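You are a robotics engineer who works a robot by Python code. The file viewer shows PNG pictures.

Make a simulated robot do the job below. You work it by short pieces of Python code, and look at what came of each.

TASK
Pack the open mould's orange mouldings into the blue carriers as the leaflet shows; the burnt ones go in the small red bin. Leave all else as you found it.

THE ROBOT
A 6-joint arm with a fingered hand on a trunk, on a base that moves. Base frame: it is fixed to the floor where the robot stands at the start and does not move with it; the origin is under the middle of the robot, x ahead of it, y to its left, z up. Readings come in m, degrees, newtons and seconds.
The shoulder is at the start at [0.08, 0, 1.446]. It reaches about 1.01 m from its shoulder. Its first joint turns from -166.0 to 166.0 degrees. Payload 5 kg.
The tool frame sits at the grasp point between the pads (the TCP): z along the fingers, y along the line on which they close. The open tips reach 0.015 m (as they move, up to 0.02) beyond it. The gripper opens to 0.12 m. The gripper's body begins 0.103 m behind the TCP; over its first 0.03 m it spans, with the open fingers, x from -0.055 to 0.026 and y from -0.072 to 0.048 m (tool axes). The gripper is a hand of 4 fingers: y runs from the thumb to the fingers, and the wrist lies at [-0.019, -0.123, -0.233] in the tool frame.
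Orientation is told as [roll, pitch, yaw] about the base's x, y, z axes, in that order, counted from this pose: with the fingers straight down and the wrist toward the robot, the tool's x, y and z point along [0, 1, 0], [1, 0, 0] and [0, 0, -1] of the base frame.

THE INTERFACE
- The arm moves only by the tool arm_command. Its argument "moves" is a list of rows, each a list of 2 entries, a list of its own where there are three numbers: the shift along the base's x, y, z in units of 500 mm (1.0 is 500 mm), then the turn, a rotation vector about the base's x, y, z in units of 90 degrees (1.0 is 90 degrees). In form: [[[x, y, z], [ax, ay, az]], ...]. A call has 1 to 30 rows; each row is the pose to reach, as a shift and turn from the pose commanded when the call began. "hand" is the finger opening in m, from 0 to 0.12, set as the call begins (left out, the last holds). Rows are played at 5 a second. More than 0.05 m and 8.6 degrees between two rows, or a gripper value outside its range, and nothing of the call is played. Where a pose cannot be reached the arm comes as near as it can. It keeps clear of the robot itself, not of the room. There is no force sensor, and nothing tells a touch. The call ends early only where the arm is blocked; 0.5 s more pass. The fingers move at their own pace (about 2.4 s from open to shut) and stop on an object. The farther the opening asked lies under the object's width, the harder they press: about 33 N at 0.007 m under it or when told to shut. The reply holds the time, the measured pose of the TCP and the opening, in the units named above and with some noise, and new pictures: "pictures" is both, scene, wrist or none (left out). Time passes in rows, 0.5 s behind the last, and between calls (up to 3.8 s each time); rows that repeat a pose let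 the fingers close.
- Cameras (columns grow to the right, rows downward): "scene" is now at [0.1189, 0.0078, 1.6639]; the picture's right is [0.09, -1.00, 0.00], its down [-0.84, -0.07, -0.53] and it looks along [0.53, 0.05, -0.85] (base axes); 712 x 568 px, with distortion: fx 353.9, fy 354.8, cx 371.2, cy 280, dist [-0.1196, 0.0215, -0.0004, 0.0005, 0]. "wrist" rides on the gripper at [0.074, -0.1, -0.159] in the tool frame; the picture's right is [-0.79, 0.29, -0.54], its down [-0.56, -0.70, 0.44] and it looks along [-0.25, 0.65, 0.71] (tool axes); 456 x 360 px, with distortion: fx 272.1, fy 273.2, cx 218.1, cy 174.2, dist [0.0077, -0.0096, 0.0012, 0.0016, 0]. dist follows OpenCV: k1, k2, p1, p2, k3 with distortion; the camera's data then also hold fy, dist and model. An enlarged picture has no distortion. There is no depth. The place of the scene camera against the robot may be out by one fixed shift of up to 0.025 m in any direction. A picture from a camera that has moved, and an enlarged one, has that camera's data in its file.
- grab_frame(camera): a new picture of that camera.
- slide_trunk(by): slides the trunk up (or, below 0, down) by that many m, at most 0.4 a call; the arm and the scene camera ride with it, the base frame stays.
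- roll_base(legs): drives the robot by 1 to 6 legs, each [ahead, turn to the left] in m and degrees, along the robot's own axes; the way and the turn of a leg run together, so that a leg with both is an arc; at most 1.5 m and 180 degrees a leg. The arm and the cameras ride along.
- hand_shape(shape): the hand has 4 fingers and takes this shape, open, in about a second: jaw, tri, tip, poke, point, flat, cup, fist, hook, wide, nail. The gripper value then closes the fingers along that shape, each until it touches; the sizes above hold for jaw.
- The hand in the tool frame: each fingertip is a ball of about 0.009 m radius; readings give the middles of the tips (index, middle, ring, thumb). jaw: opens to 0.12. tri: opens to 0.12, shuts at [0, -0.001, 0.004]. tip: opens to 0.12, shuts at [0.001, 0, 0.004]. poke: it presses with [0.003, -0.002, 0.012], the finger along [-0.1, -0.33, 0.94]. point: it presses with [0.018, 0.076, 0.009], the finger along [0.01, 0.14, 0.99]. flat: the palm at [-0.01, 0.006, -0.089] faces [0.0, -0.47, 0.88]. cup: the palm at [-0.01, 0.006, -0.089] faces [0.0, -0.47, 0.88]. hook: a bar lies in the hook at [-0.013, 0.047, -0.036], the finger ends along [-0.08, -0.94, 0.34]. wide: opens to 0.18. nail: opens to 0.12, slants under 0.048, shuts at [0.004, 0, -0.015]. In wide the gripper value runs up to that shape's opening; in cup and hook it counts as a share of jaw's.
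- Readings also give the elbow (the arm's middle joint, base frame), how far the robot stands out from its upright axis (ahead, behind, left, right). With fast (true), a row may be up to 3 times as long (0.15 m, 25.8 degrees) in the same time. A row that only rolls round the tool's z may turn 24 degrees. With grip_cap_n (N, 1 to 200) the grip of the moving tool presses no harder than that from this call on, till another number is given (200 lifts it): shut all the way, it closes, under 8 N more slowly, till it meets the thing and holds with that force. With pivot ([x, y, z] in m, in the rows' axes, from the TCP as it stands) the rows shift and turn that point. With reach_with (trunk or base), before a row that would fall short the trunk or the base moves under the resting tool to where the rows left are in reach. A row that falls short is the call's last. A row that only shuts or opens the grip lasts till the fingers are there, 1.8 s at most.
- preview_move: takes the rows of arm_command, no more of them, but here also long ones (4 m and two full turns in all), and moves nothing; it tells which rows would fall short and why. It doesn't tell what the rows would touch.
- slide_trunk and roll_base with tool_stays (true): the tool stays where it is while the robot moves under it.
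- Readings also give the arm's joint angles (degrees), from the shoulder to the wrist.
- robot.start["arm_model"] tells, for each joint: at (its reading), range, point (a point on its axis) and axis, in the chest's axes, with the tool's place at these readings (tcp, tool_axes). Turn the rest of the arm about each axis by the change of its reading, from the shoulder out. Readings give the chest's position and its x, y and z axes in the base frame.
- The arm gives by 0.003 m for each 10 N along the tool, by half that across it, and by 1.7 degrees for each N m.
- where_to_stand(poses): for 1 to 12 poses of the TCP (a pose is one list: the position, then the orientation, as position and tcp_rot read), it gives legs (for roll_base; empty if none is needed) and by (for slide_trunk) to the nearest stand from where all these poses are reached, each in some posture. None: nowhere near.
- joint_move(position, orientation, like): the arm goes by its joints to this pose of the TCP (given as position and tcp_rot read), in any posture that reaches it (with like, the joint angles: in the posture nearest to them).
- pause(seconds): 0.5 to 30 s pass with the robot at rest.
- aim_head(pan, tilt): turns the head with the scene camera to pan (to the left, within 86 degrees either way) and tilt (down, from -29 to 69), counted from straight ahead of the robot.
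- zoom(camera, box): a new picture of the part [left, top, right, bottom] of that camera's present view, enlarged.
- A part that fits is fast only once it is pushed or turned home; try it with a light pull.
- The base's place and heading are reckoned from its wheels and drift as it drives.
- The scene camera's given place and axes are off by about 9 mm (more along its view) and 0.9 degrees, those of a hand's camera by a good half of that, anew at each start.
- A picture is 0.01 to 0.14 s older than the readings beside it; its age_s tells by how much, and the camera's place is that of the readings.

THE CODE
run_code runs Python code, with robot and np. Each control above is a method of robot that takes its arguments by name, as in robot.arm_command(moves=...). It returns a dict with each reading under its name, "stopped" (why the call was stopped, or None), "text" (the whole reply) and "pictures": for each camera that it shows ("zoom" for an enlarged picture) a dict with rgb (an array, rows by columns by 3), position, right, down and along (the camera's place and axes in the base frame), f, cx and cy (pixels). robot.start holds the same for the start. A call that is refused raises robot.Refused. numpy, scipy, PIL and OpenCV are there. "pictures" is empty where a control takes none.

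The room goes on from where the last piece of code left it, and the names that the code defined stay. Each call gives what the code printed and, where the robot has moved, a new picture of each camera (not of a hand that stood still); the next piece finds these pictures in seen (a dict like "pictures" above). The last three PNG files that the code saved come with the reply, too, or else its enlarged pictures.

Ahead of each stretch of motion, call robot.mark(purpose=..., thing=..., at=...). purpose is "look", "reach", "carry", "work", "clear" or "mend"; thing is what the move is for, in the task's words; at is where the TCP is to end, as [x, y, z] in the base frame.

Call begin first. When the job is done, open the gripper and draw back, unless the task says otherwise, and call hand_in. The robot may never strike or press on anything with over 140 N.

Request:
begin()

```text
The code runs in /workdir/runs/start0.
time_s: 0.0
position: [0.3703, 0.4665, 0.9809]
tcp_rot: [0.0, 0.0, 0.0]
width: 0.1193
shape: jaw
fingertips: [[0.0082, 0.068, 0.0041], [-0.0138, 0.0693, 0.0054], [-0.0364, 0.0693, -0.0004], [-0.0004, -0.0697, 0.0021]]
joint angles: [-69.5, 18.5, 0.0, 102.5, -35.4, -103.3, 55.6]
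elbow: [0.1397, 0.1559, 1.0694]
trunk travel left (down, up): [-0.725, 0.115]
robot x, y, heading: [0.0048, -0.0002, -0.1]
stands out: [0.462, 0.296, 0.557, 0.338]
chest position: [0.0003, 0.0006, 1.4452]
chest axes: [[1.0, 0.0, 0.0], [0.0, 1.0, -0.0001], [0.0, 0.0001, 1.0]]
head pan, tilt: [4.9, 57.9]
at 0 s; pictures: scene, wrist
```

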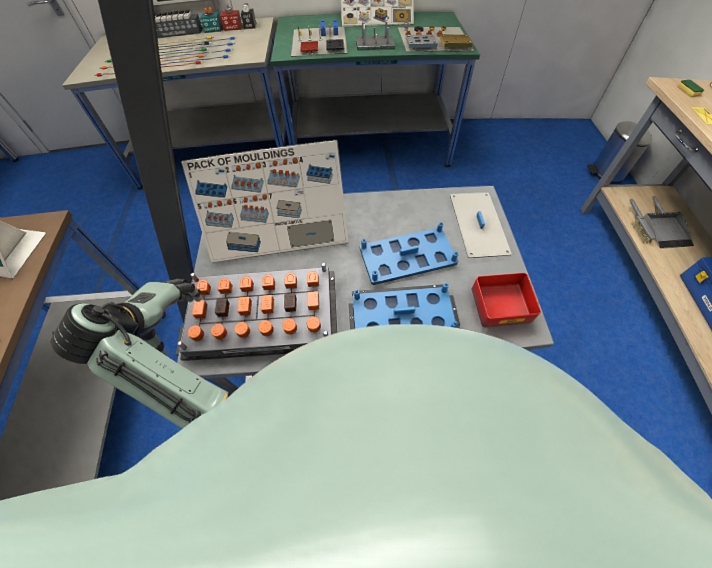

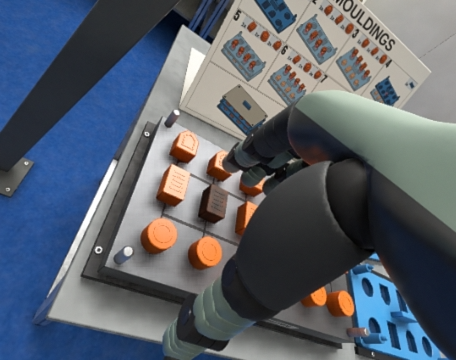

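```python
from PIL import Image
import cv2, json
print(robot.start.keys())
print(robot.start['arm_model'])
def save(p,name,scale=1):
    im=Image.fromarray(np.asarray(p['rgb']).astype('uint8'))
    if scale!=1: im=im.resize((int(im.width*scale),int(im.height*scale)),Image.LANCZOS)
    im.save(name)
def Z(cam,box,name):
    r=robot.zoom(camera=cam,box=box)
    p=r['pictures']['zoom']
    save(p,name)
    print(name,{k:(v if k!='rgb' else v.shape) for k,v in p.items()})
    return p
z1=Z('scene',[175,135,355,270],'a.png')
z2=Z('scene',[170,250,345,370],'b.png')
z3=Z('scene',[340,180,555,345],'c.png')
```

```text
dict_keys(['stopped', 'text', 'time_s', 'position', 'tcp_rot', 'width', 'shape', 'fingertips', 'joint angles', 'elbow', 'trunk travel left (down, up)', 'robot x, y, heading', 'stands out', 'chest position', 'chest axes', 'head pan, tilt', 'pictures', 'arm_model'])
{'at': [-69.46, 18.5, 0.0, 102.5, -35.36, -103.33, 55.58], 'range': [[-164.0, 164.0], [-66.0, 124.0], [0.0, 0.0], [2.0, 147.0], [-164.0, 164.0], [-115.0, 115.0], [-172.0, 172.0]], 'point': [[0.0799, -0.0002, 0.1051], [0.0799, -0.0002, 0.0001], [0.0935, 0.0361, -0.1157], [0.1382, 0.1552, -0.3737], [0.1779, 0.2612, -0.3508], [0.2474, 0.4467, -0.2318], [0.2895, 0.4467, -0.2877]], 'axis': [[0.0, 0.0001, -1.0], [0.9364, -0.3508, 0.0], [0.0, 0.0, 0.0], [0.9364, -0.3508, 0.0], [0.3007, 0.8026, 0.5152], [0.6591, -0.5653, 0.4959], [0.6014, 0.0004, -0.7989]], 'slides': [False, False, False, False, False, False, False], 'tcp': [0.3702, 0.4662, -0.4648], 'tool_axes': [[-0.0001, 1.0, 0.0003], [1.0, 0.0001, -0.0005], [-0.0005, 0.0003, -1.0]]}
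a.png {'position': array([0.1189, 0.0078, 1.6639]), 'right': array([ 8.510e-02, -9.964e-01,  1.000e-04]), 'down': array([-0.8441, -0.0721, -0.5313]), 'along': array([ 0.5294,  0.0451, -0.8472]), 'f': 1311.7, 'cx': 772.1, 'cy': 588.2, 'age_s': 0.042, 'rgb': (571, 712, 3)}
b.png {'position': array([0.1189, 0.0078, 1.6639]), 'right': array([ 8.510e-02, -9.964e-01,  1.000e-04]), 'down': array([-0.8441, -0.0721, -0.5313]), 'along': array([ 0.5294,  0.0451, -0.8472]), 'f': 1360.4, 'cx': 812.8, 'cy': 163.9, 'age_s': 0.042, 'rgb': (571, 712, 3)}
c.png {'position': array([0.1189, 0.0078, 1.6639]), 'right': array([ 8.510e-02, -9.964e-01,  1.000e-04]), 'down': array([-0.8441, -0.0721, -0.5313]), 'along': array([ 0.5294,  0.0451, -0.8472]), 'f': 1129.0, 'cx': 100.4, 'cy': 343.8, 'age_s': 0.042, 'rgb': (571, 712, 3)}
at 0 s; pictures: a.png, b.png, c.png
```

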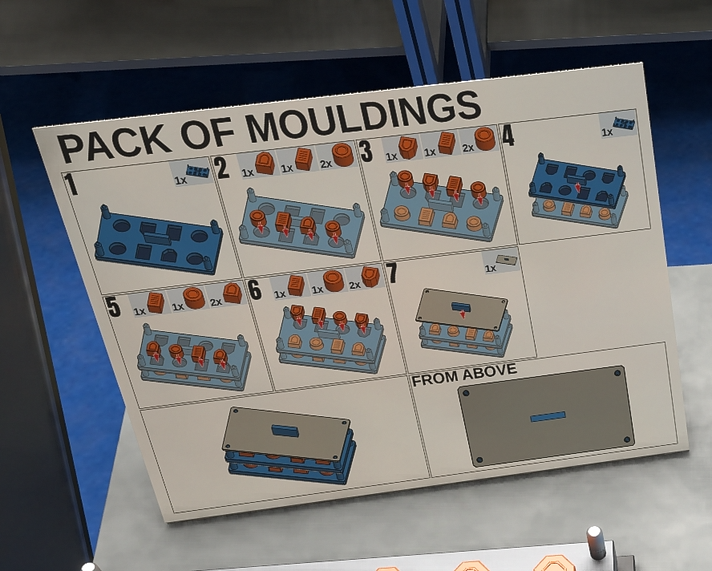

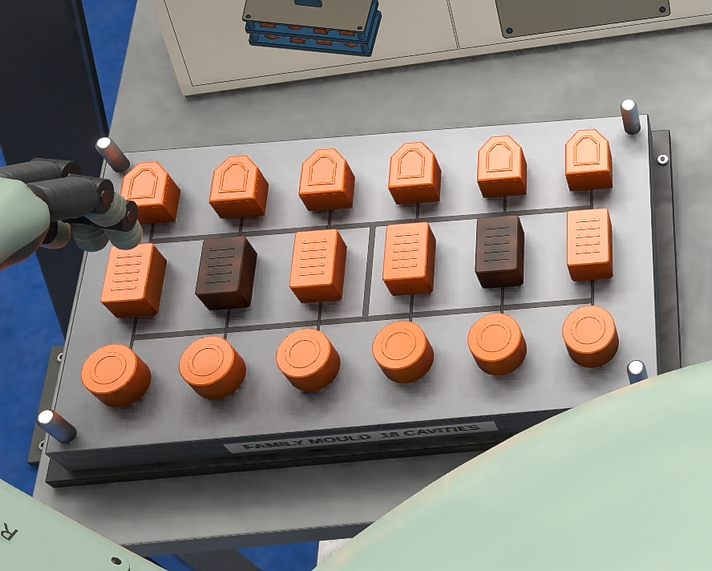

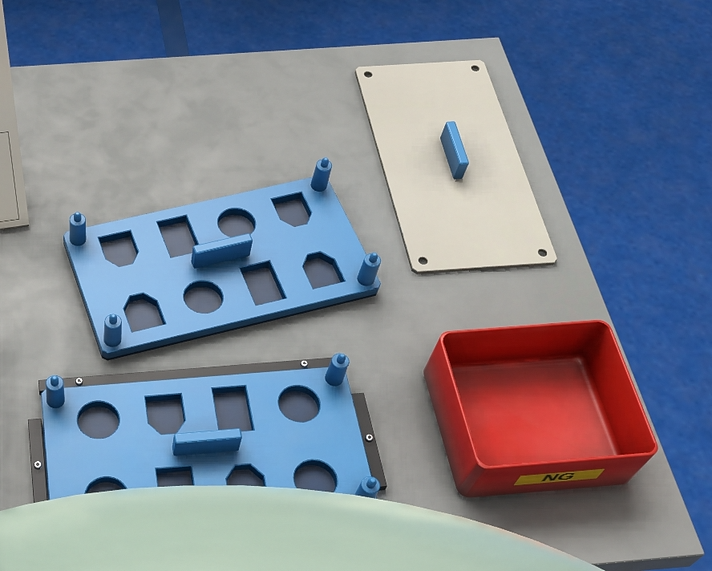

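```python
def Zs(cam,box,name,s=1.6):
    r=robot.zoom(camera=cam,box=box)
    p=r['pictures']['zoom']
    save(p,name,s)
    return p
z=Zs('scene',[182,160,272,205],'a.png')
z=Zs('scene',[255,148,345,200],'b.png')
z=Zs('scene',[195,190,310,232],'c.png')
```

```text
at 0 s; pictures: a.png, b.png, c.png
```

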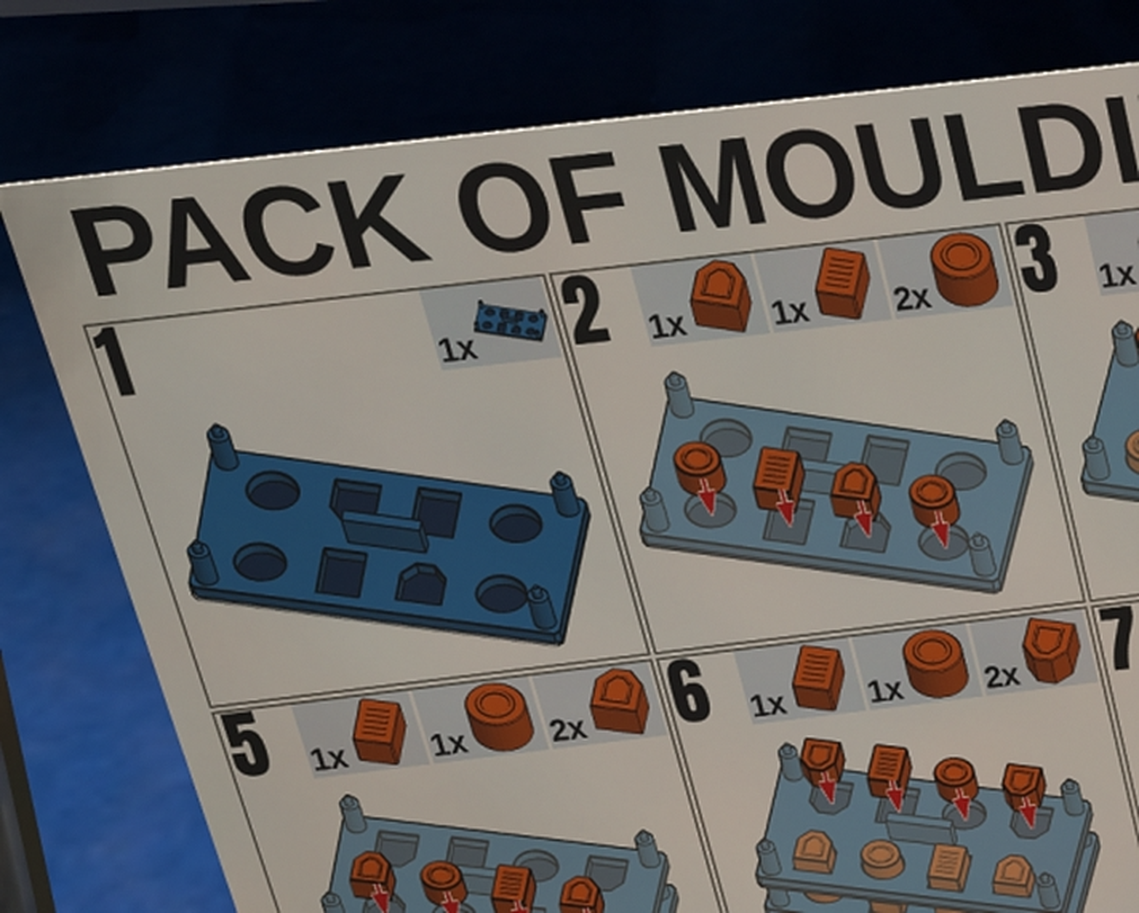

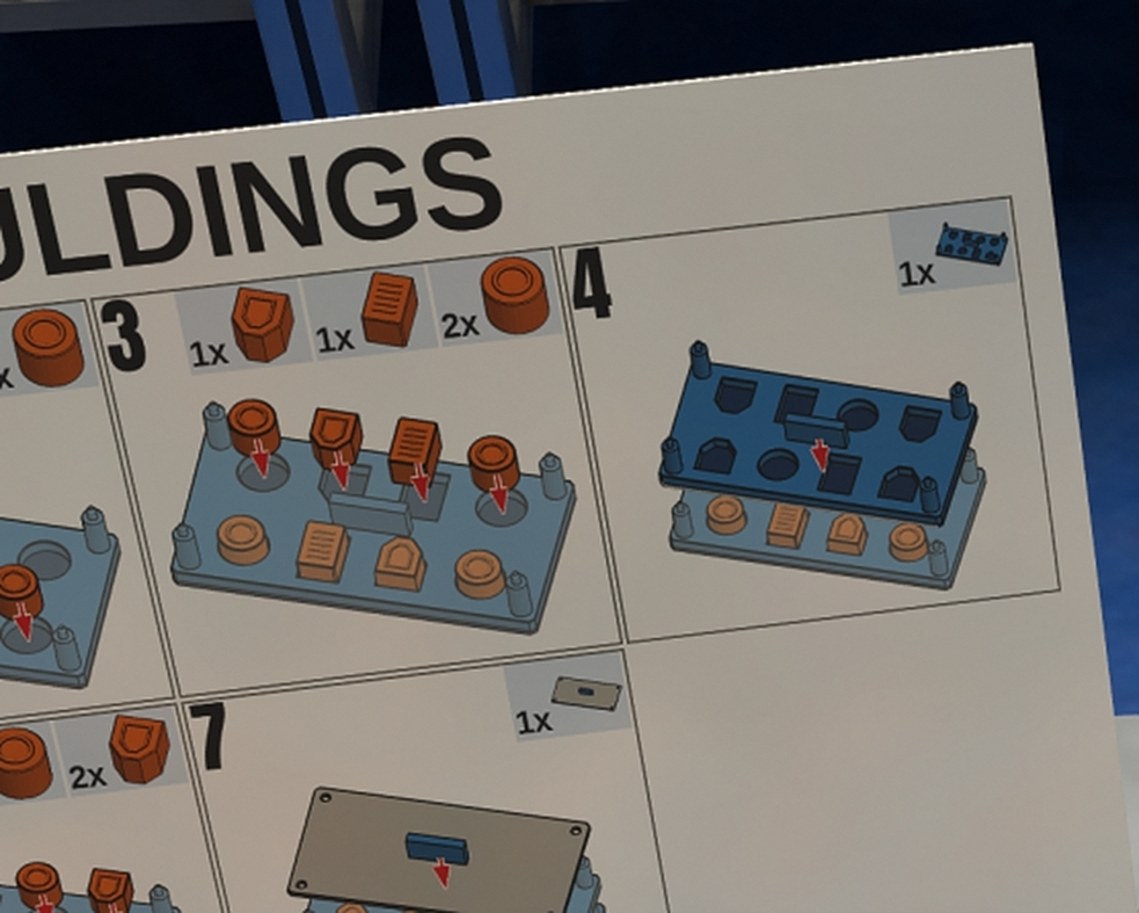

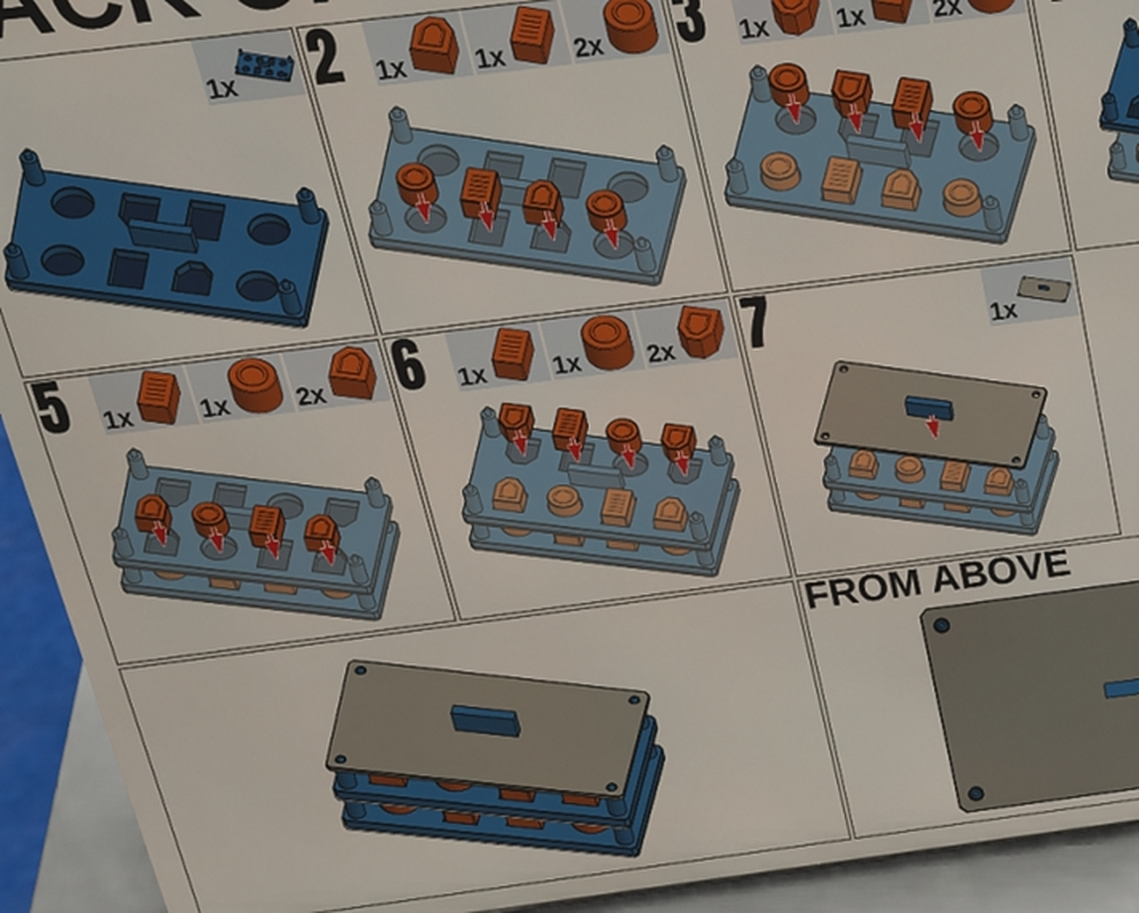

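```python
for c in ['scene','wrist']:
    p=robot.start['pictures'][c]
    print(c,{k:(v if k!='rgb' else v.shape) for k,v in p.items()})
w0=Zs('wrist',[100,90,280,290],'a.png',2.2)
print({k:(v if k!='rgb' else v.shape) for k,v in w0.items()})
w1=Zs('wrist',[280,230,456,360],'b.png',2.2)
print({k:(v if k!='rgb' else v.shape) for k,v in w1.items()})
s0=Zs('scene',[175,262,265,352],'c.png',1.6)
print({k:(v if k!='rgb' else v.shape) for k,v in s0.items()})
```

```text
scene {'position': array([0.1189, 0.0078, 1.6639]), 'right': array([ 8.510e-02, -9.964e-01,  1.000e-04]), 'down': array([-0.8441, -0.0721, -0.5313]), 'along': array([ 0.5294,  0.0451, -0.8472]), 'f': 353.9, 'cx': 371.2, 'cy': 280.0, 'fy': 354.8, 'dist': array([-0.1196,  0.0215, -0.0004,  0.0005,  0.    ]), 'model': 'radial', 'age_s': 0.042, 'rgb': (568, 712, 3)}
wrist {'position': array([0.2685, 0.5404, 1.1386]), 'right': array([ 0.289 , -0.7894,  0.5416]), 'down': array([-0.7016, -0.5596, -0.4412]), 'along': array([ 0.6513, -0.2525, -0.7155]), 'f': 272.1, 'cx': 218.1, 'cy': 174.2, 'fy': 273.2, 'dist': array([ 0.0077, -0.0096,  0.0012,  0.0016,  0.    ]), 'model': 'radial', 'age_s': 0.032, 'rgb': (360, 456, 3)}
{'position': array([0.2685, 0.5404, 1.1386]), 'right': array([ 0.289 , -0.7894,  0.5416]), 'down': array([-0.7016, -0.5596, -0.4412]), 'along': array([ 0.6513, -0.2525, -0.7155]), 'f': 491.6, 'cx': 279.0, 'cy': 151.6, 'age_s': 0.032, 'rgb': (360, 456, 3)}
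{'position': array([0.2685, 0.5404, 1.1386]), 'right': array([ 0.289 , -0.7894,  0.5416]), 'down': array([-0.7016, -0.5596, -0.4412]), 'along': array([ 0.6513, -0.2525, -0.7155]), 'f': 705.0, 'cx': -159.2, 'cy': -130.8, 'age_s': 0.032, 'rgb': (360, 456, 3)}
{'position': array([0.1189, 0.0078, 1.6639]), 'right': array([ 8.510e-02, -9.964e-01,  1.000e-04]), 'down': array([-0.8441, -0.0721, -0.5313]), 'along': array([ 0.5294,  0.0451, -0.8472]), 'f': 2156.8, 'cx': 1308.2, 'cy': 113.1, 'age_s': 0.042, 'rgb': (571, 712, 3)}
at 0 s; pictures: a.png, b.png, c.png
```

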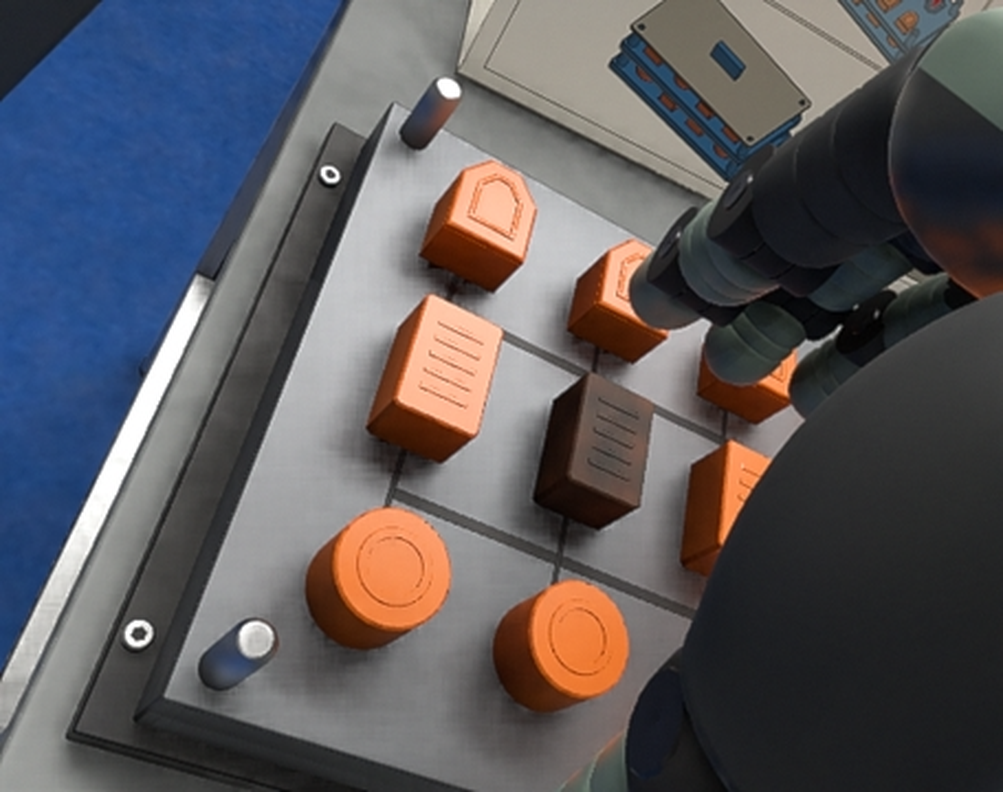

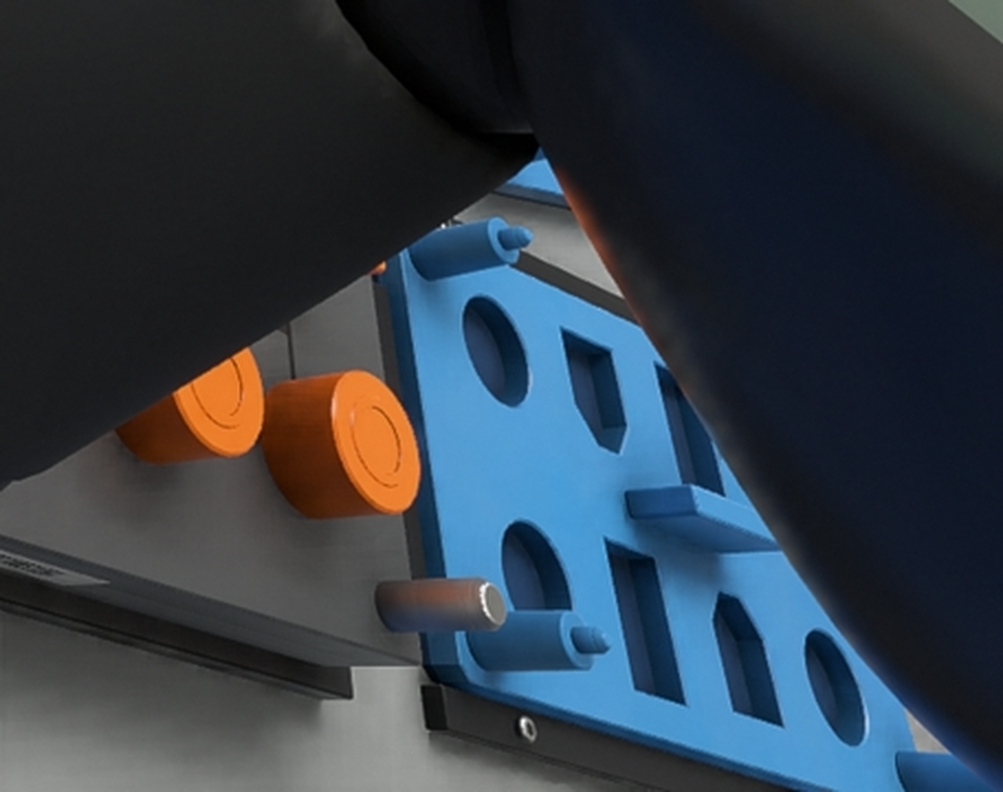

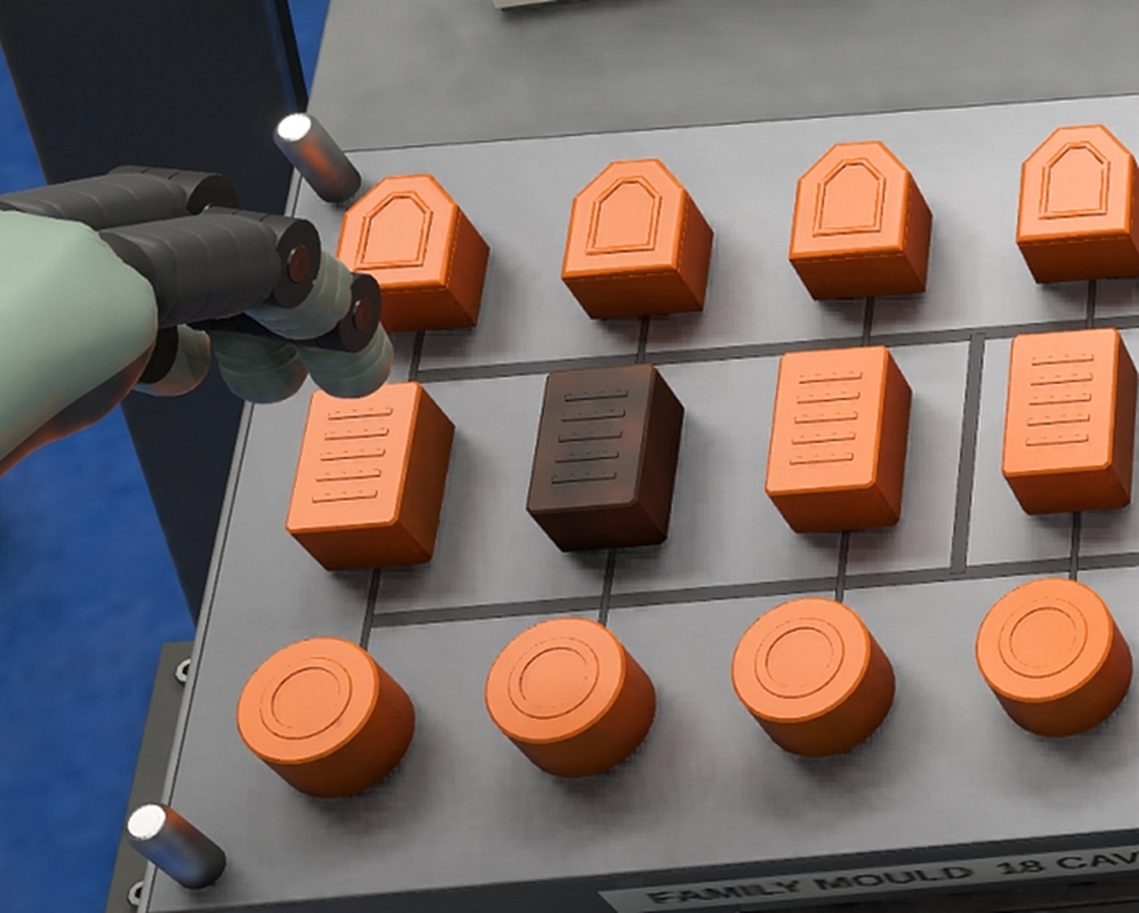

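```python
def ray(p,uv,s=1):
    u=(uv[0]+.5)/s-.5; v=(uv[1]+.5)/s-.5
    if 'dist' in p:
        K=np.array([[p['f'],0,p['cx']],[0,p['fy'],p['cy']],[0,0,1.]])
        x,y=cv2.undistortPointsIter(np.array([[[u,v]]],float),K,np.array(p['dist']),None,None,(3,50,1e-9))[0,0]
    else:
        x=(u-p['cx'])/p['f']; y=(v-p['cy'])/p['f']
    d=x*np.array(p['right'])+y*np.array(p['down'])+np.array(p['along'])
    return np.array(p['position']),d/np.linalg.norm(d)
def tri(*rs):
    A=np.zeros((3,3));b=np.zeros(3)
    for o,d in rs:
        M=np.eye(3)-np.outer(d,d);A+=M;b+=M@o
    X=np.linalg.solve(A,b)
    return X,[np.linalg.norm(np.cross(X-o,d)) for o,d in rs]
def onz(r,z):
    o,d=r; return o+d*(z-o[2])/d[2]
np.set_printoptions(precision=4,suppress=True,linewidth=160)
for n,a,b in [('pinFL',(448,88),(293,126)),('pinNL',(256,638),(147,821)),('R0',(391,571),(308,702)),('R1',(578,640),(555,681)),('B0',(447,362),(354,456)),('B1',(612,440),(589,437)),('H0',(494,207),(394,230))]:
    print(n,*tri(ray(w0,a,2.2),ray(s0,b,1.6)))
for n,a,b in [('R5',(376,440),(589,329)),('pinNR',(490,605),(637,367))]:
    print(n,*tri(ray(w1,a,2.2),ray(z2,b)))
for n,a,b in [('c1 post FL',(528,236),(54,379)),('c1 pocket FL',(495,350),(98,419)),('handle',(690,487),(174,435)),]:
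    print(n,*tri(ray(w1,a,2.2),ray(z3,b)))
```

```text
pinFL [0.5883 0.5431 0.8585] [np.float64(0.009338145047095042), np.float64(0.009338145047095292)]
pinNL [0.3762 0.5013 0.8731] [np.float64(0.013554081447116888), np.float64(0.01355408144711688)]
R0 [0.4134 0.4774 0.864 ] [np.float64(0.013394337184164096), np.float64(0.013394337184164445)]
R1 [0.4239 0.4172 0.8656] [np.float64(0.01299458325842903), np.float64(0.012994583258429062)]
B0 [0.4868 0.4921 0.8572] [np.float64(0.011734456486568116), np.float64(0.0117344564865681)]
B1 [0.4944 0.4299 0.8628] [np.float64(0.012010321570440206), np.float64(0.012010321570440002)]
H0 [0.5571 0.505  0.8557] [np.float64(0.01113100371860747), np.float64(0.011131003718607396)]
R5 [0.4662 0.1797 0.8695] [np.float64(0.011498243696450899), np.float64(0.011498243696450918)]
pinNR [0.4397 0.1446 0.8755] [np.float64(0.012098789400790483), np.float64(0.012098789400790452)]
c1 post FL [0.5756 0.0836 0.8551] [np.float64(0.009828169994789472), np.float64(0.009828169994789335)]
c1 pocket FL [0.5609 0.0463 0.8165] [np.float64(0.0108820452340186), np.float64(0.01088204523401852)]
handle [ 0.5386 -0.0175  0.8413] [np.float64(0.010440327679732525), np.float64(0.010440327679732476)]
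at 0 s; pictures: none, as the robot has not moved
```

```python
from scipy.spatial.transform import Rotation as Rot
from scipy.optimize import least_squares
AM=robot.start['arm_model']
R0=np.array([[0,1,0],[1,0,0],[0,0,-1.]]).T
def Rtool(rpy): return Rot.from_euler('xyz',rpy,degrees=True).as_matrix()@R0
def rpy_of(R): return Rot.from_matrix(R@R0.T).as_euler('xyz',degrees=True)
AX=np.array(AM['axis']);PT=np.array(AM['point']);AT=np.array(AM['at']);RG=np.array(AM['range'])
def fk(q,chest=np.array([0.0003,0.0006,1.4452]),allp=False):
    R=np.eye(3);t=np.zeros(3);pts=[]
    for i in range(7):
        pts.append(R@PT[i]+t+chest)
        if i==2: continue
        Ri=Rot.from_rotvec(AX[i]/np.linalg.norm(AX[i])*np.radians(q[i]-AT[i])).as_matrix()
        t=R@(PT[i]-Ri@PT[i])+t; R=R@Ri
    p=R@np.array(AM['tcp'])+t+chest; Rt=R@np.array(AM['tool_axes']).T
    return (p,Rt,np.array(pts)) if allp else (p,Rt)
IDX=[0,1,3,4,5,6]
def ik(p,R,q0,dz=0,dx=0):
    ch=np.array([0.0003+dx,0.0006,1.4452+dz])
    def f(x):
        q=np.zeros(7);q[IDX]=x
        pp,RR=fk(q,ch)
        return np.r_[(pp-p)*5,Rot.from_matrix(RR@R.T).as_rotvec()]
    s=least_squares(f,np.array(q0,float)[IDX],method='lm')
    q=np.zeros(7);q[IDX]=s.x
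    return q,np.abs(s.fun).max()
def margin(q): return min(min(q[i]-RG[i,0],RG[i,1]-q[i]) for i in IDX)
print(fk(AT,allp=True))
for dz in [0,-0.12,0.1]:
  print('dz',dz)
  for name,P in [('mould NL',[0.42,0.48,0.86]),('mould FL',[0.56,0.5,0.86]),('mould NR',[0.47,0.18,0.86]),('mould FR',[0.61,0.2,0.86]),('c1',[0.5,-0.05,0.83]),('c1top',[0.57,-0.05,0.92]),('c2',[0.7,-0.05,0.83]),('lid',[0.82,-0.29,0.82])]:
    qb,e=ik(np.array(P),Rtool([0,0,0]),AT,dz)
    out={}
    for sg in [1,-1]:
        q=qb.copy()
        for yaw in range(0,151,15):
            q,e=ik(np.array(P),Rtool([0,0,sg*yaw]),q,dz)
            out[sg*yaw]=int(margin(q)) if e<1e-3 else None
    print('%9s'%name,np.round(qb),[(k,out[k]) for k in sorted(out) if k%30==0])
```

```text
(array([0.3705, 0.4668, 0.9804]), array([[-0.0001,  1.    , -0.0005],
       [ 1.    ,  0.0001,  0.0003],
       [ 0.0003, -0.0005, -1.    ]]), array([[0.0802, 0.0004, 1.5503],
       [0.0802, 0.0004, 1.4453],
       [0.0938, 0.0367, 1.3295],
       [0.1385, 0.1558, 1.0715],
       [0.1782, 0.2618, 1.0944],
       [0.2477, 0.4473, 1.2134],
       [0.2898, 0.4473, 1.1575]]))
dz 0
 mould NL [-65.  19.   0.  81. -33. -83.  64.] [(-150, None), (-120, None), (-90, None), (-60, 9), (-30, 17), (0, 31), (30, 44), (60, 48), (90, 41), (120, 28), (150, 19)]
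 mould FL [-53.  34.   0.  57. -31. -70.  59.] [(-150, None), (-120, None), (-90, None), (-60, None), (-30, 26), (0, 45), (30, 55), (60, 56), (90, 44), (120, None), (150, None)]
 mould NR [-31.  -9.   0. 115. -19. -74.  31.] [(-150, -18), (-120, -16), (-90, -7), (-60, 6), (-30, 24), (0, 31), (30, 31), (60, 33), (90, 17), (120, 3), (150, -7)]
 mould FR [-24.  10.   0.  94. -15. -70.  25.] [(-150, None), (-120, 6), (-90, 6), (-60, 17), (-30, 32), (0, 45), (30, 47), (60, 37), (90, 24), (120, 14), (150, None)]
       c1 [ 13. -11.   0. 111.   9. -65. -14.] [(-150, -11), (-120, -3), (-90, 10), (-60, 29), (-30, 35), (0, 35), (30, 37), (60, 20), (90, 6), (120, -4), (150, -11)]
    c1top [ 11.   2.   0. 114.   7. -79. -10.] [(-150, -18), (-120, -10), (-90, 2), (-60, 18), (-30, 32), (0, 32), (30, 26), (60, 13), (90, 0), (120, -10), (150, -17)]
       c2 [  8.  18.   0.  78.   6. -59.  -9.] [(-150, None), (-120, None), (-90, 25), (-60, 38), (-30, 51), (0, 56), (30, 48), (60, 37), (90, None), (120, None), (150, None)]
      lid [ 26.  54.   0.  12.  28. -29. -45.] [(-150, None), (-120, None), (-90, None), (-60, None), (-30, None), (0, None), (30, None), (60, None), (90, None), (120, None), (150, None)]
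dz -0.12
 mould NL [-65.  23.   0.  96. -33. -99.  54.] [(-150, -33), (-120, -7), (-90, -12), (-60, -8), (-30, 2), (0, 15), (30, 26), (60, 30), (90, 24), (120, 13), (150, 2)]
 mould FL [-53.  35.   0.  75. -29. -86.  49.] [(-150, None), (-120, None), (-90, None), (-60, None), (-30, 18), (0, 28), (30, 37), (60, 38), (90, 32), (120, 25), (150, None)]
 mould NR [-31.  -3.   0. 130. -18. -94.  24.] [(-150, -36), (-120, -32), (-90, -22), (-60, -8), (-30, 7), (0, 16), (30, 16), (60, 15), (90, 2), (120, -11), (150, -23)]
 mould FR [-24.  14.   0. 109. -14. -88.  20.] [(-150, -16), (-120, -16), (-90, -9), (-60, 2), (-30, 16), (0, 26), (30, 28), (60, 21), (90, 10), (120, -1), (150, -9)]
       c1 [ 13.  -6.   0. 128.   8. -86. -11.] [(-150, -29), (-120, -18), (-90, -4), (-60, 12), (-30, 18), (0, 19), (30, 19), (60, 5), (90, -8), (120, -20), (150, -29)]
    c1top [  11.   11.    0.  126.    7. -100.   -7.] [(-150, -34), (-120, -23), (-90, -10), (-60, 2), (-30, 12), (0, 14), (30, 9), (60, -1), (90, -12), (120, -24), (150, -33)]
       c2 [  8.  20.   0.  94.   5. -78.  -7.] [(-150, None), (-120, 1), (-90, 9), (-60, 22), (-30, 33), (0, 37), (30, 31), (60, 20), (90, 11), (120, None), (150, None)]
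      lid [ 27.  55.   0.  30.  20. -52. -34.] [(-150, None), (-120, None), (-90, None), (-60, 28), (-30, 41), (0, 27), (30, None), (60, None), (90, None), (120, None), (150, None)]
dz 0.1
 mould NL [-65.  20.   0.  62. -36. -69.  74.] [(-150, None), (-120, None), (-90, None), (-60, None), (-30, 33), (0, 46), (30, 61), (60, 65), (90, 56), (120, 40), (150, None)]
 mould FL [-53.  45.   0.  18. -42. -47.  78.] [(-150, None), (-120, None), (-90, None), (-60, None), (-30, None), (0, 16), (30, 39), (60, 33), (90, None), (120, None), (150, None)]
 mould NR [-31.  -9.   0.  98. -21. -58.  37.] [(-150, -5), (-120, 1), (-90, 7), (-60, 19), (-30, 37), (0, 48), (30, 48), (60, 48), (90, 31), (120, 17), (150, 7)]
 mould FR [-24.  10.   0.  77. -18. -54.  30.] [(-150, None), (-120, None), (-90, None), (-60, 31), (-30, 46), (0, 61), (30, 64), (60, 52), (90, 40), (120, None), (150, None)]
       c1 [ 13.  -9.   0.  93.  11. -48. -18.] [(-150, 6), (-120, 12), (-90, 24), (-60, 42), (-30, 53), (0, 53), (30, 51), (60, 34), (90, 20), (120, 12), (150, 9)]
    c1top [ 11.  -1.   0. 100.   7. -63. -12.] [(-150, -2), (-120, 3), (-90, 15), (-60, 32), (-30, 46), (0, 46), (30, 41), (60, 26), (90, 13), (120, 4), (150, 1)]
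       c2 [  8.  21.   0.  56.   7. -40. -12.] [(-150, None), (-120, None), (-90, None), (-60, 39), (-30, 53), (0, 54), (30, 41), (60, None), (90, None), (120, None), (150, None)]
      lid [ 25.  47.   0.  12.  33. -18. -51.] [(-150, None), (-120, None), (-90, None), (-60, None), (-30, None), (0, None), (30, None), (60, None), (90, None), (120, None), (150, None)]
at 0 s; pictures: none, as the robot has not moved
```

```python
def proj(p,X,s=1):
    X=np.atleast_2d(X)-np.array(p['position'])
    c=np.stack([X@np.array(p['right']),X@np.array(p['down']),X@np.array(p['along'])],1)
    x=c[:,0]/c[:,2];y=c[:,1]/c[:,2]
    if 'dist' in p:
        k1,k2,p1,p2,k3=p['dist'];r2=x*x+y*y;g=1+k1*r2+k2*r2*r2
        x,y=x*g+2*p1*x*y+p2*(r2+2*x*x),y*g+p1*(r2+2*y*y)+2*p2*x*y
    uv=np.stack([p['f']*x+p['cx'],p.get('fy',p['f'])*y+p['cy']],1)
    return (uv+.5)*s-.5
def big(p,s):
    return cv2.resize(np.asarray(p['rgb']).astype('uint8'),None,fx=s,fy=s,interpolation=cv2.INTER_CUBIC)
def tips_w(r):
    return np.array(r['position'])+np.array(r['fingertips'])@Rtool(r['tcp_rot']).T
def draw_tips(p,r,s,name):
    im=big(p,s)
    for X in tips_w(r):
        uv=proj(p,X,s)[0]; d=(X-p['position'])@np.array(p['along'])
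        cv2.circle(im,(int(uv[0]),int(uv[1])),int(0.009/d*p['f']*s),(255,255,0),1)
    Image.fromarray(im).save(name)
s1=robot.zoom(camera='scene',box=[100,255,220,350])['pictures']['zoom']
draw_tips(s1,robot.start,1.6,'a.png')
draw_tips(robot.start['pictures']['wrist'],robot.start,2.5,'b.png')
zt=0.86
def d2(p,a,b,s,z): return np.linalg.norm(onz(ray(p,a,s),z)-onz(ray(p,b,s),z))
print('rect w,l',d2(s0,(765,492),(871,486),1.6,zt),d2(s0,(871,486),(889,345),1.6,zt))
print('house w,l,side,nose',d2(s0,(789,260),(892,254),1.6,zt),d2(s0,(840,257),(858,141),1.6,zt),d2(s0,(892,254),(906,173),1.6,zt),d2(s0,(836,143),(879,141),1.6,zt))
print('round',d2(s0,(732,668),(867,656),1.6,zt))
print('pitch',d2(s0,(308,702),(555,681),1.6,zt),d2(s0,(555,681),(589,437),1.6,zt))
zc=0.815
print('pocket round',d2(z3,(77,420),(119,418),1,zc),'rect',d2(z3,(211,388),(246,385),1,zc),'house',d2(z3,(145,396),(184,393),1,zc),'pitch',d2(z3,(98,419),(299,403),1,zc)/3)
```

```text
rect w,l 0.027314785410841966 0.04222302999083627
house w,l,side,nose 0.02763560035242459 0.03747727844270233 0.02600231418736954 0.011801183780597812
round 0.03364252025641274
pitch 0.06095781778301119 0.06977684315195663
pocket round 0.03583213918602528 rect 0.03067311733876829 house 0.03388714256900358 pitch 0.057801628550091876
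at 0 s; pictures: a.png, b.png
```

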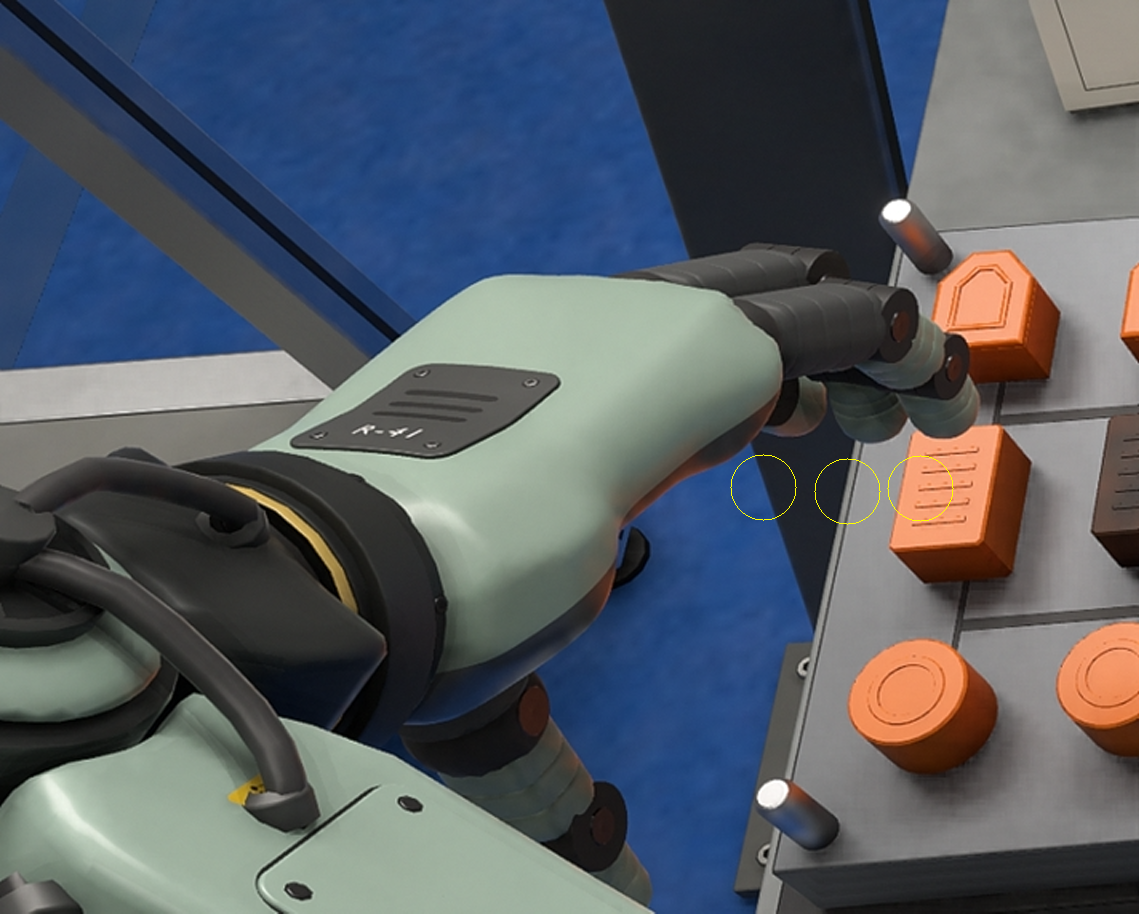

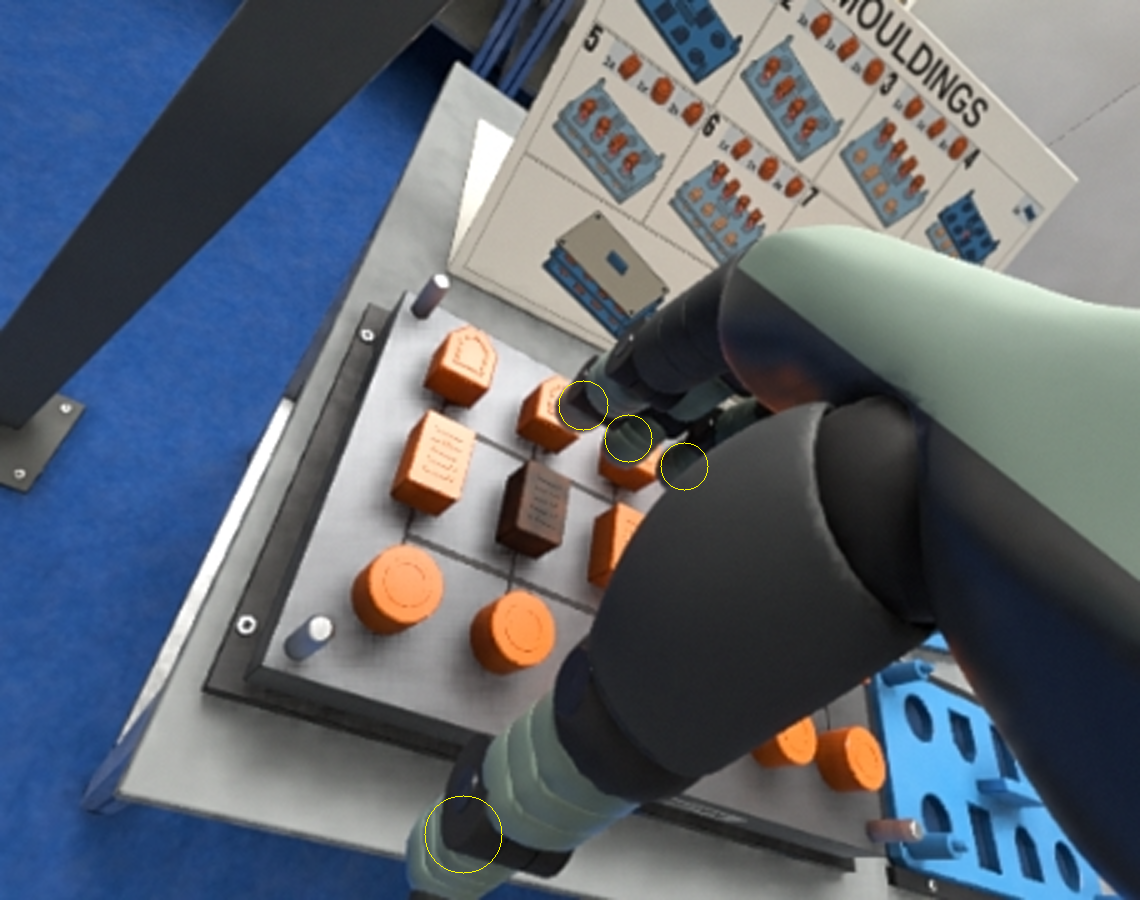

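```python
def corr(p,c):
    # c: 3 shift + 3 rotvec, both in the camera's own axes
    Rc=np.stack([p['right'],p['down'],p['along']],1).astype(float)
    U,_,Vt=np.linalg.svd(Rc);Rc=U@Vt
    q=dict(p);q['position']=np.array(p['position'])+Rc@c[:3]
    Rn=Rc@Rot.from_rotvec(c[3:]).as_matrix()
    q['right'],q['down'],q['along']=Rn.T
    return q
pairs=[((w0,(448,88),2.2),(s0,(293,126),1.6)),((w0,(256,638),2.2),(s0,(147,821),1.6)),((w0,(391,571),2.2),(s0,(308,702),1.6)),((w0,(578,640),2.2),(s0,(555,681),1.6)),((w0,(447,362),2.2),(s0,(354,456),1.6)),((w0,(612,440),2.2),(s0,(589,437),1.6)),
((w1,(376,440),2.2),(z2,(589,329),1)),((w1,(490,605),2.2),(z2,(637,367),1)),((w1,(528,236),2.2),(z3,(54,379),1)),((w1,(495,350),2.2),(z3,(98,419),1))]
TW=tips_w(robot.start)
def res(x):
    cs,cw=x[:6],x[6:12];r=[];Xs=[]
    for a,b in pairs:
        ra=ray(corr(a[0],cw),a[1],a[2]);rb=ray(corr(b[0],cs),b[1],b[2])
        X,_=tri(ra,rb);Xs.append(X)
        n=np.cross(ra[1],rb[1]);r.append((ra[0]-rb[0])@n/np.linalg.norm(n)/0.0005)
    Xs=np.array(Xs)
    r+=list((Xs[[2,3,4,5,6],2]-Xs[[2,3,4,5,6],2].mean())/0.001)+[(Xs[0,2]-Xs[1,2])/0.001,(Xs[0,2]-Xs[7,2])/0.001]
    for X,uv in zip(TW[:3],[(795,405),(868,410),(945,403)]):
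        r+=list((proj(corr(s1,cs),X,1.6)[0]-uv)/6)
    r+=list(cs[:3]/0.015)+list(cs[3:]/0.01)+list(cw[:3]/0.003)+list(cw[3:]/0.006)
    res.Xs=Xs
    return np.array(r)
s=least_squares(res,np.zeros(12));cs,cw=s.x[:6],s.x[6:]
print(cs,cw,s.fun.round(1));res(s.x);print(res.Xs)
zt=res.Xs[2:7,2].mean();zc=res.Xs[9,2]
P=lambda p,uv,z,s=1: onz(ray(corr(p,cs),uv,s),z)
for n,uv in [('R0',(110,370)),('R5',(589,329)),('H0',(146,185)),('H5',(587,155))]: print(n,P(z2,uv,zt))
for n,uv in [('c1 FL',(98,419)),('c1 FR',(299,403)),('c2 FL',(118,248)),('c2 FR',(292,209)),('c2 NL',(143,311)),('c2 NR',(323,270))]: print(n,P(z3,uv,zc))
for n,uv in [('lid',(368,74)),('lid',(475,68)),('lid',(422,260)),('lid',(542,252)),('table corner',(499,38)),('table corner',(703,553))]: print(n,P(z3,uv,zc-0.012))
for n,uv in [('bin',(440,328)),('bin',(612,320)),('bin',(660,455)),('bin',(470,472))]: print(n,P(z3,uv,zc+0.045))
```

```text
[-0.0047  0.0133 -0.0204 -0.0047  0.0083 -0.0108] [ 0.0019 -0.002   0.0021 -0.003  -0.0014 -0.002 ] [-0.   0.7 -0.7 -0.5  0.7 -1.   0.7 -1.2  2.  -1.  -0.2  0.1 -1.2  1.   0.3  0.2  0.8 -0.7 -0.4  0.9 -0.4  0.   0.3 -0.3  0.9 -1.4 -0.5  0.8 -1.1  0.6 -0.7
  0.7 -0.5 -0.2 -0.3]
[[0.5627 0.5379 0.872 ]
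 [0.3645 0.5004 0.8718]
 [0.4005 0.4765 0.8653]
 [0.4119 0.4171 0.8656]
 [0.4695 0.4903 0.8642]
 [0.4794 0.43   0.8664]
 [0.4574 0.1786 0.8658]
 [0.4314 0.1425 0.8712]
 [0.5683 0.0818 0.8508]
 [0.5543 0.0428 0.8111]]
R0 [0.4002 0.4757 0.8655]
R5 [0.4574 0.1786 0.8655]
H0 [0.5353 0.5003 0.8655]
H5 [0.5891 0.2035 0.8655]
c1 FL [0.5545 0.0429 0.8111]
c1 FR [ 0.5872 -0.1305  0.8111]
c2 FL [0.7392 0.0406 0.8111]
c2 FR [ 0.8031 -0.1243  0.8111]
c2 NL [0.6699 0.012  0.8111]
c2 NR [ 0.7327 -0.1534  0.8111]
lid [ 1.0066 -0.2076  0.7991]
lid [ 1.0276 -0.3236  0.7991]
lid [ 0.7629 -0.2508  0.7991]
lid [ 0.7841 -0.3673  0.7991]
table corner [ 1.0769 -0.354   0.7991]
table corner [ 0.4848 -0.4643  0.7991]
bin [ 0.6477 -0.2449  0.8561]
bin [ 0.6708 -0.3952  0.8561]
bin [ 0.5418 -0.4146  0.8561]
bin [ 0.5117 -0.2595  0.8561]
at 0 s; pictures: none, as the robot has not moved
```

```python
def Rz(a): return Rot.from_euler('z',a,degrees=True).as_matrix()
def mould_pt(row,col,z=0.857): # row 0 round,1 rect,2 house; col 0 = left
    return np.array([0.4002,0.4757,z])+Rz(10.7)@np.array([0.069*row,-0.0605*col,0])
def car_pt(row,col,z): return np.array([0.535,-0.05,z])+Rz(10.7)@np.array([0.0375*(2*row-1),-0.0588*(col-1.5),0])
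def ikyaw(P_,yaw,dz,dx):
    q,e=ik(np.array(P_),Rtool([0,0,10]),[0,10,0,90,0,-70,0],dz,dx)
    for y in np.linspace(10,yaw,4)[1:]:
        q,e=ik(np.array(P_),Rtool([0,0,y]),q,dz,dx)
    return q,(margin(q) if e<1e-3 else -99)
for dx,dz in [(0,0),(0,0.04),(0,0.07),(0,0.1),(-0.06,0),(-0.06,0.04),(-0.1,0)]:
    m={}
    m['pick100']=[int(ikyaw(mould_pt(r,c,z),100.7,dz,dx)[1]) for r,c,z in [(2,0,0.857),(2,5,0.857),(1,5,0.91),(0,5,0.91)]]
    m['pick-79']=[int(ikyaw(mould_pt(r,c,z),-79.3,dz,dx)[1]) for r,c,z in [(2,0,0.857),(2,2,0.857),(2,5,0.857),(1,5,0.91)]]
    m['pl100']=[int(ikyaw(car_pt(r,c,z),100.7,dz,dx)[1]) for r,c,z in [(0,0,0.93),(0,3,0.93),(0,3,0.87),(1,3,0.83)]]
    m['pl-79']=[int(ikyaw(car_pt(r,c,z),-79.3,dz,dx)[1]) for r,c,z in [(0,0,0.93),(1,0,0.93),(1,3,0.93),(1,3,0.83)]]
    print(dx,dz,m)
```

```text
0 0 {'pick100': [42, 19, 8, 5], 'pick-79': [-99, -99, 7, -5], 'pl100': [-7, -12, -4, 10], 'pl-79': [-3, 0, 13, 26]}
0 0.04 {'pick100': [27, 25, 13, 10], 'pick-79': [-99, -99, 13, 0], 'pl100': [-2, -7, 0, 18], 'pl-79': [1, 5, 18, 31]}
0 0.07 {'pick100': [-99, 30, 17, 14], 'pick-79': [-99, -99, 18, 3], 'pl100': [1, -3, 5, -99], 'pl-79': [5, 8, 22, 35]}
0 0.1 {'pick100': [-99, 35, 21, 18], 'pick-79': [-99, -99, 25, 7], 'pl100': [5, 0, 10, -99], 'pl-79': [9, 12, 26, 40]}
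-0.06 0 {'pick100': [-99, 26, 11, 7], 'pick-79': [-99, -99, 15, 0], 'pl100': [-3, -6, 1, -99], 'pl-79': [0, 4, 16, 29]}
-0.06 0.04 {'pick100': [-99, 33, 16, 12], 'pick-79': [-99, -99, 23, 5], 'pl100': [0, -1, 8, -99], 'pl-79': [5, 9, 21, 35]}
-0.1 0 {'pick100': [-99, 18, 14, 9], 'pick-79': [-99, -99, 24, 4], 'pl100': [0, -1, 7, -99], 'pl-79': [2, 7, 19, 32]}
at 0 s; pictures: none, as the robot has not moved
```

```python
for i in range(5):
    r=robot.grab_frame(camera='wrist')
    if i==0: print(r.keys(), r['text'])
    p=r['pictures']['wrist']; print(r.get('position'),r.get('tcp_rot'),p['position'],p['along'],r.get('time_s'))
for i in range(2):
    p=robot.grab_frame(camera='scene')['pictures']['scene']; print(p['position'],p['along'])
p=robot.zoom(camera='wrist',box=[140,270,250,360])['pictures']['zoom'];draw_tips(p,robot.start,2,'a.png')
p=robot.zoom(camera='wrist',box=[205,125,305,205])['pictures']['zoom'];draw_tips(p,robot.start,2,'b.png')
p=robot.zoom(camera='scene',box=[345,225,465,330])['pictures']['zoom'];save(p,'c.png',1.7);sc0=p
```

```text
dict_keys(['stopped', 'text', 'taken', 'pictures']) taken
None None [0.2685 0.5404 1.1386] [ 0.6513 -0.2525 -0.7155] None
None None [0.2685 0.5404 1.1386] [ 0.6513 -0.2525 -0.7155] None
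None None [0.2685 0.5404 1.1386] [ 0.6513 -0.2525 -0.7155] None
None None [0.2685 0.5404 1.1386] [ 0.6513 -0.2525 -0.7155] None
None None [0.2685 0.5404 1.1386] [ 0.6513 -0.2525 -0.7155] None
[0.1189 0.0078 1.6639] [ 0.5294  0.0451 -0.8472]
[0.1189 0.0078 1.6639] [ 0.5294  0.0451 -0.8472]
at 0 s; pictures: a.png, b.png, c.png
```

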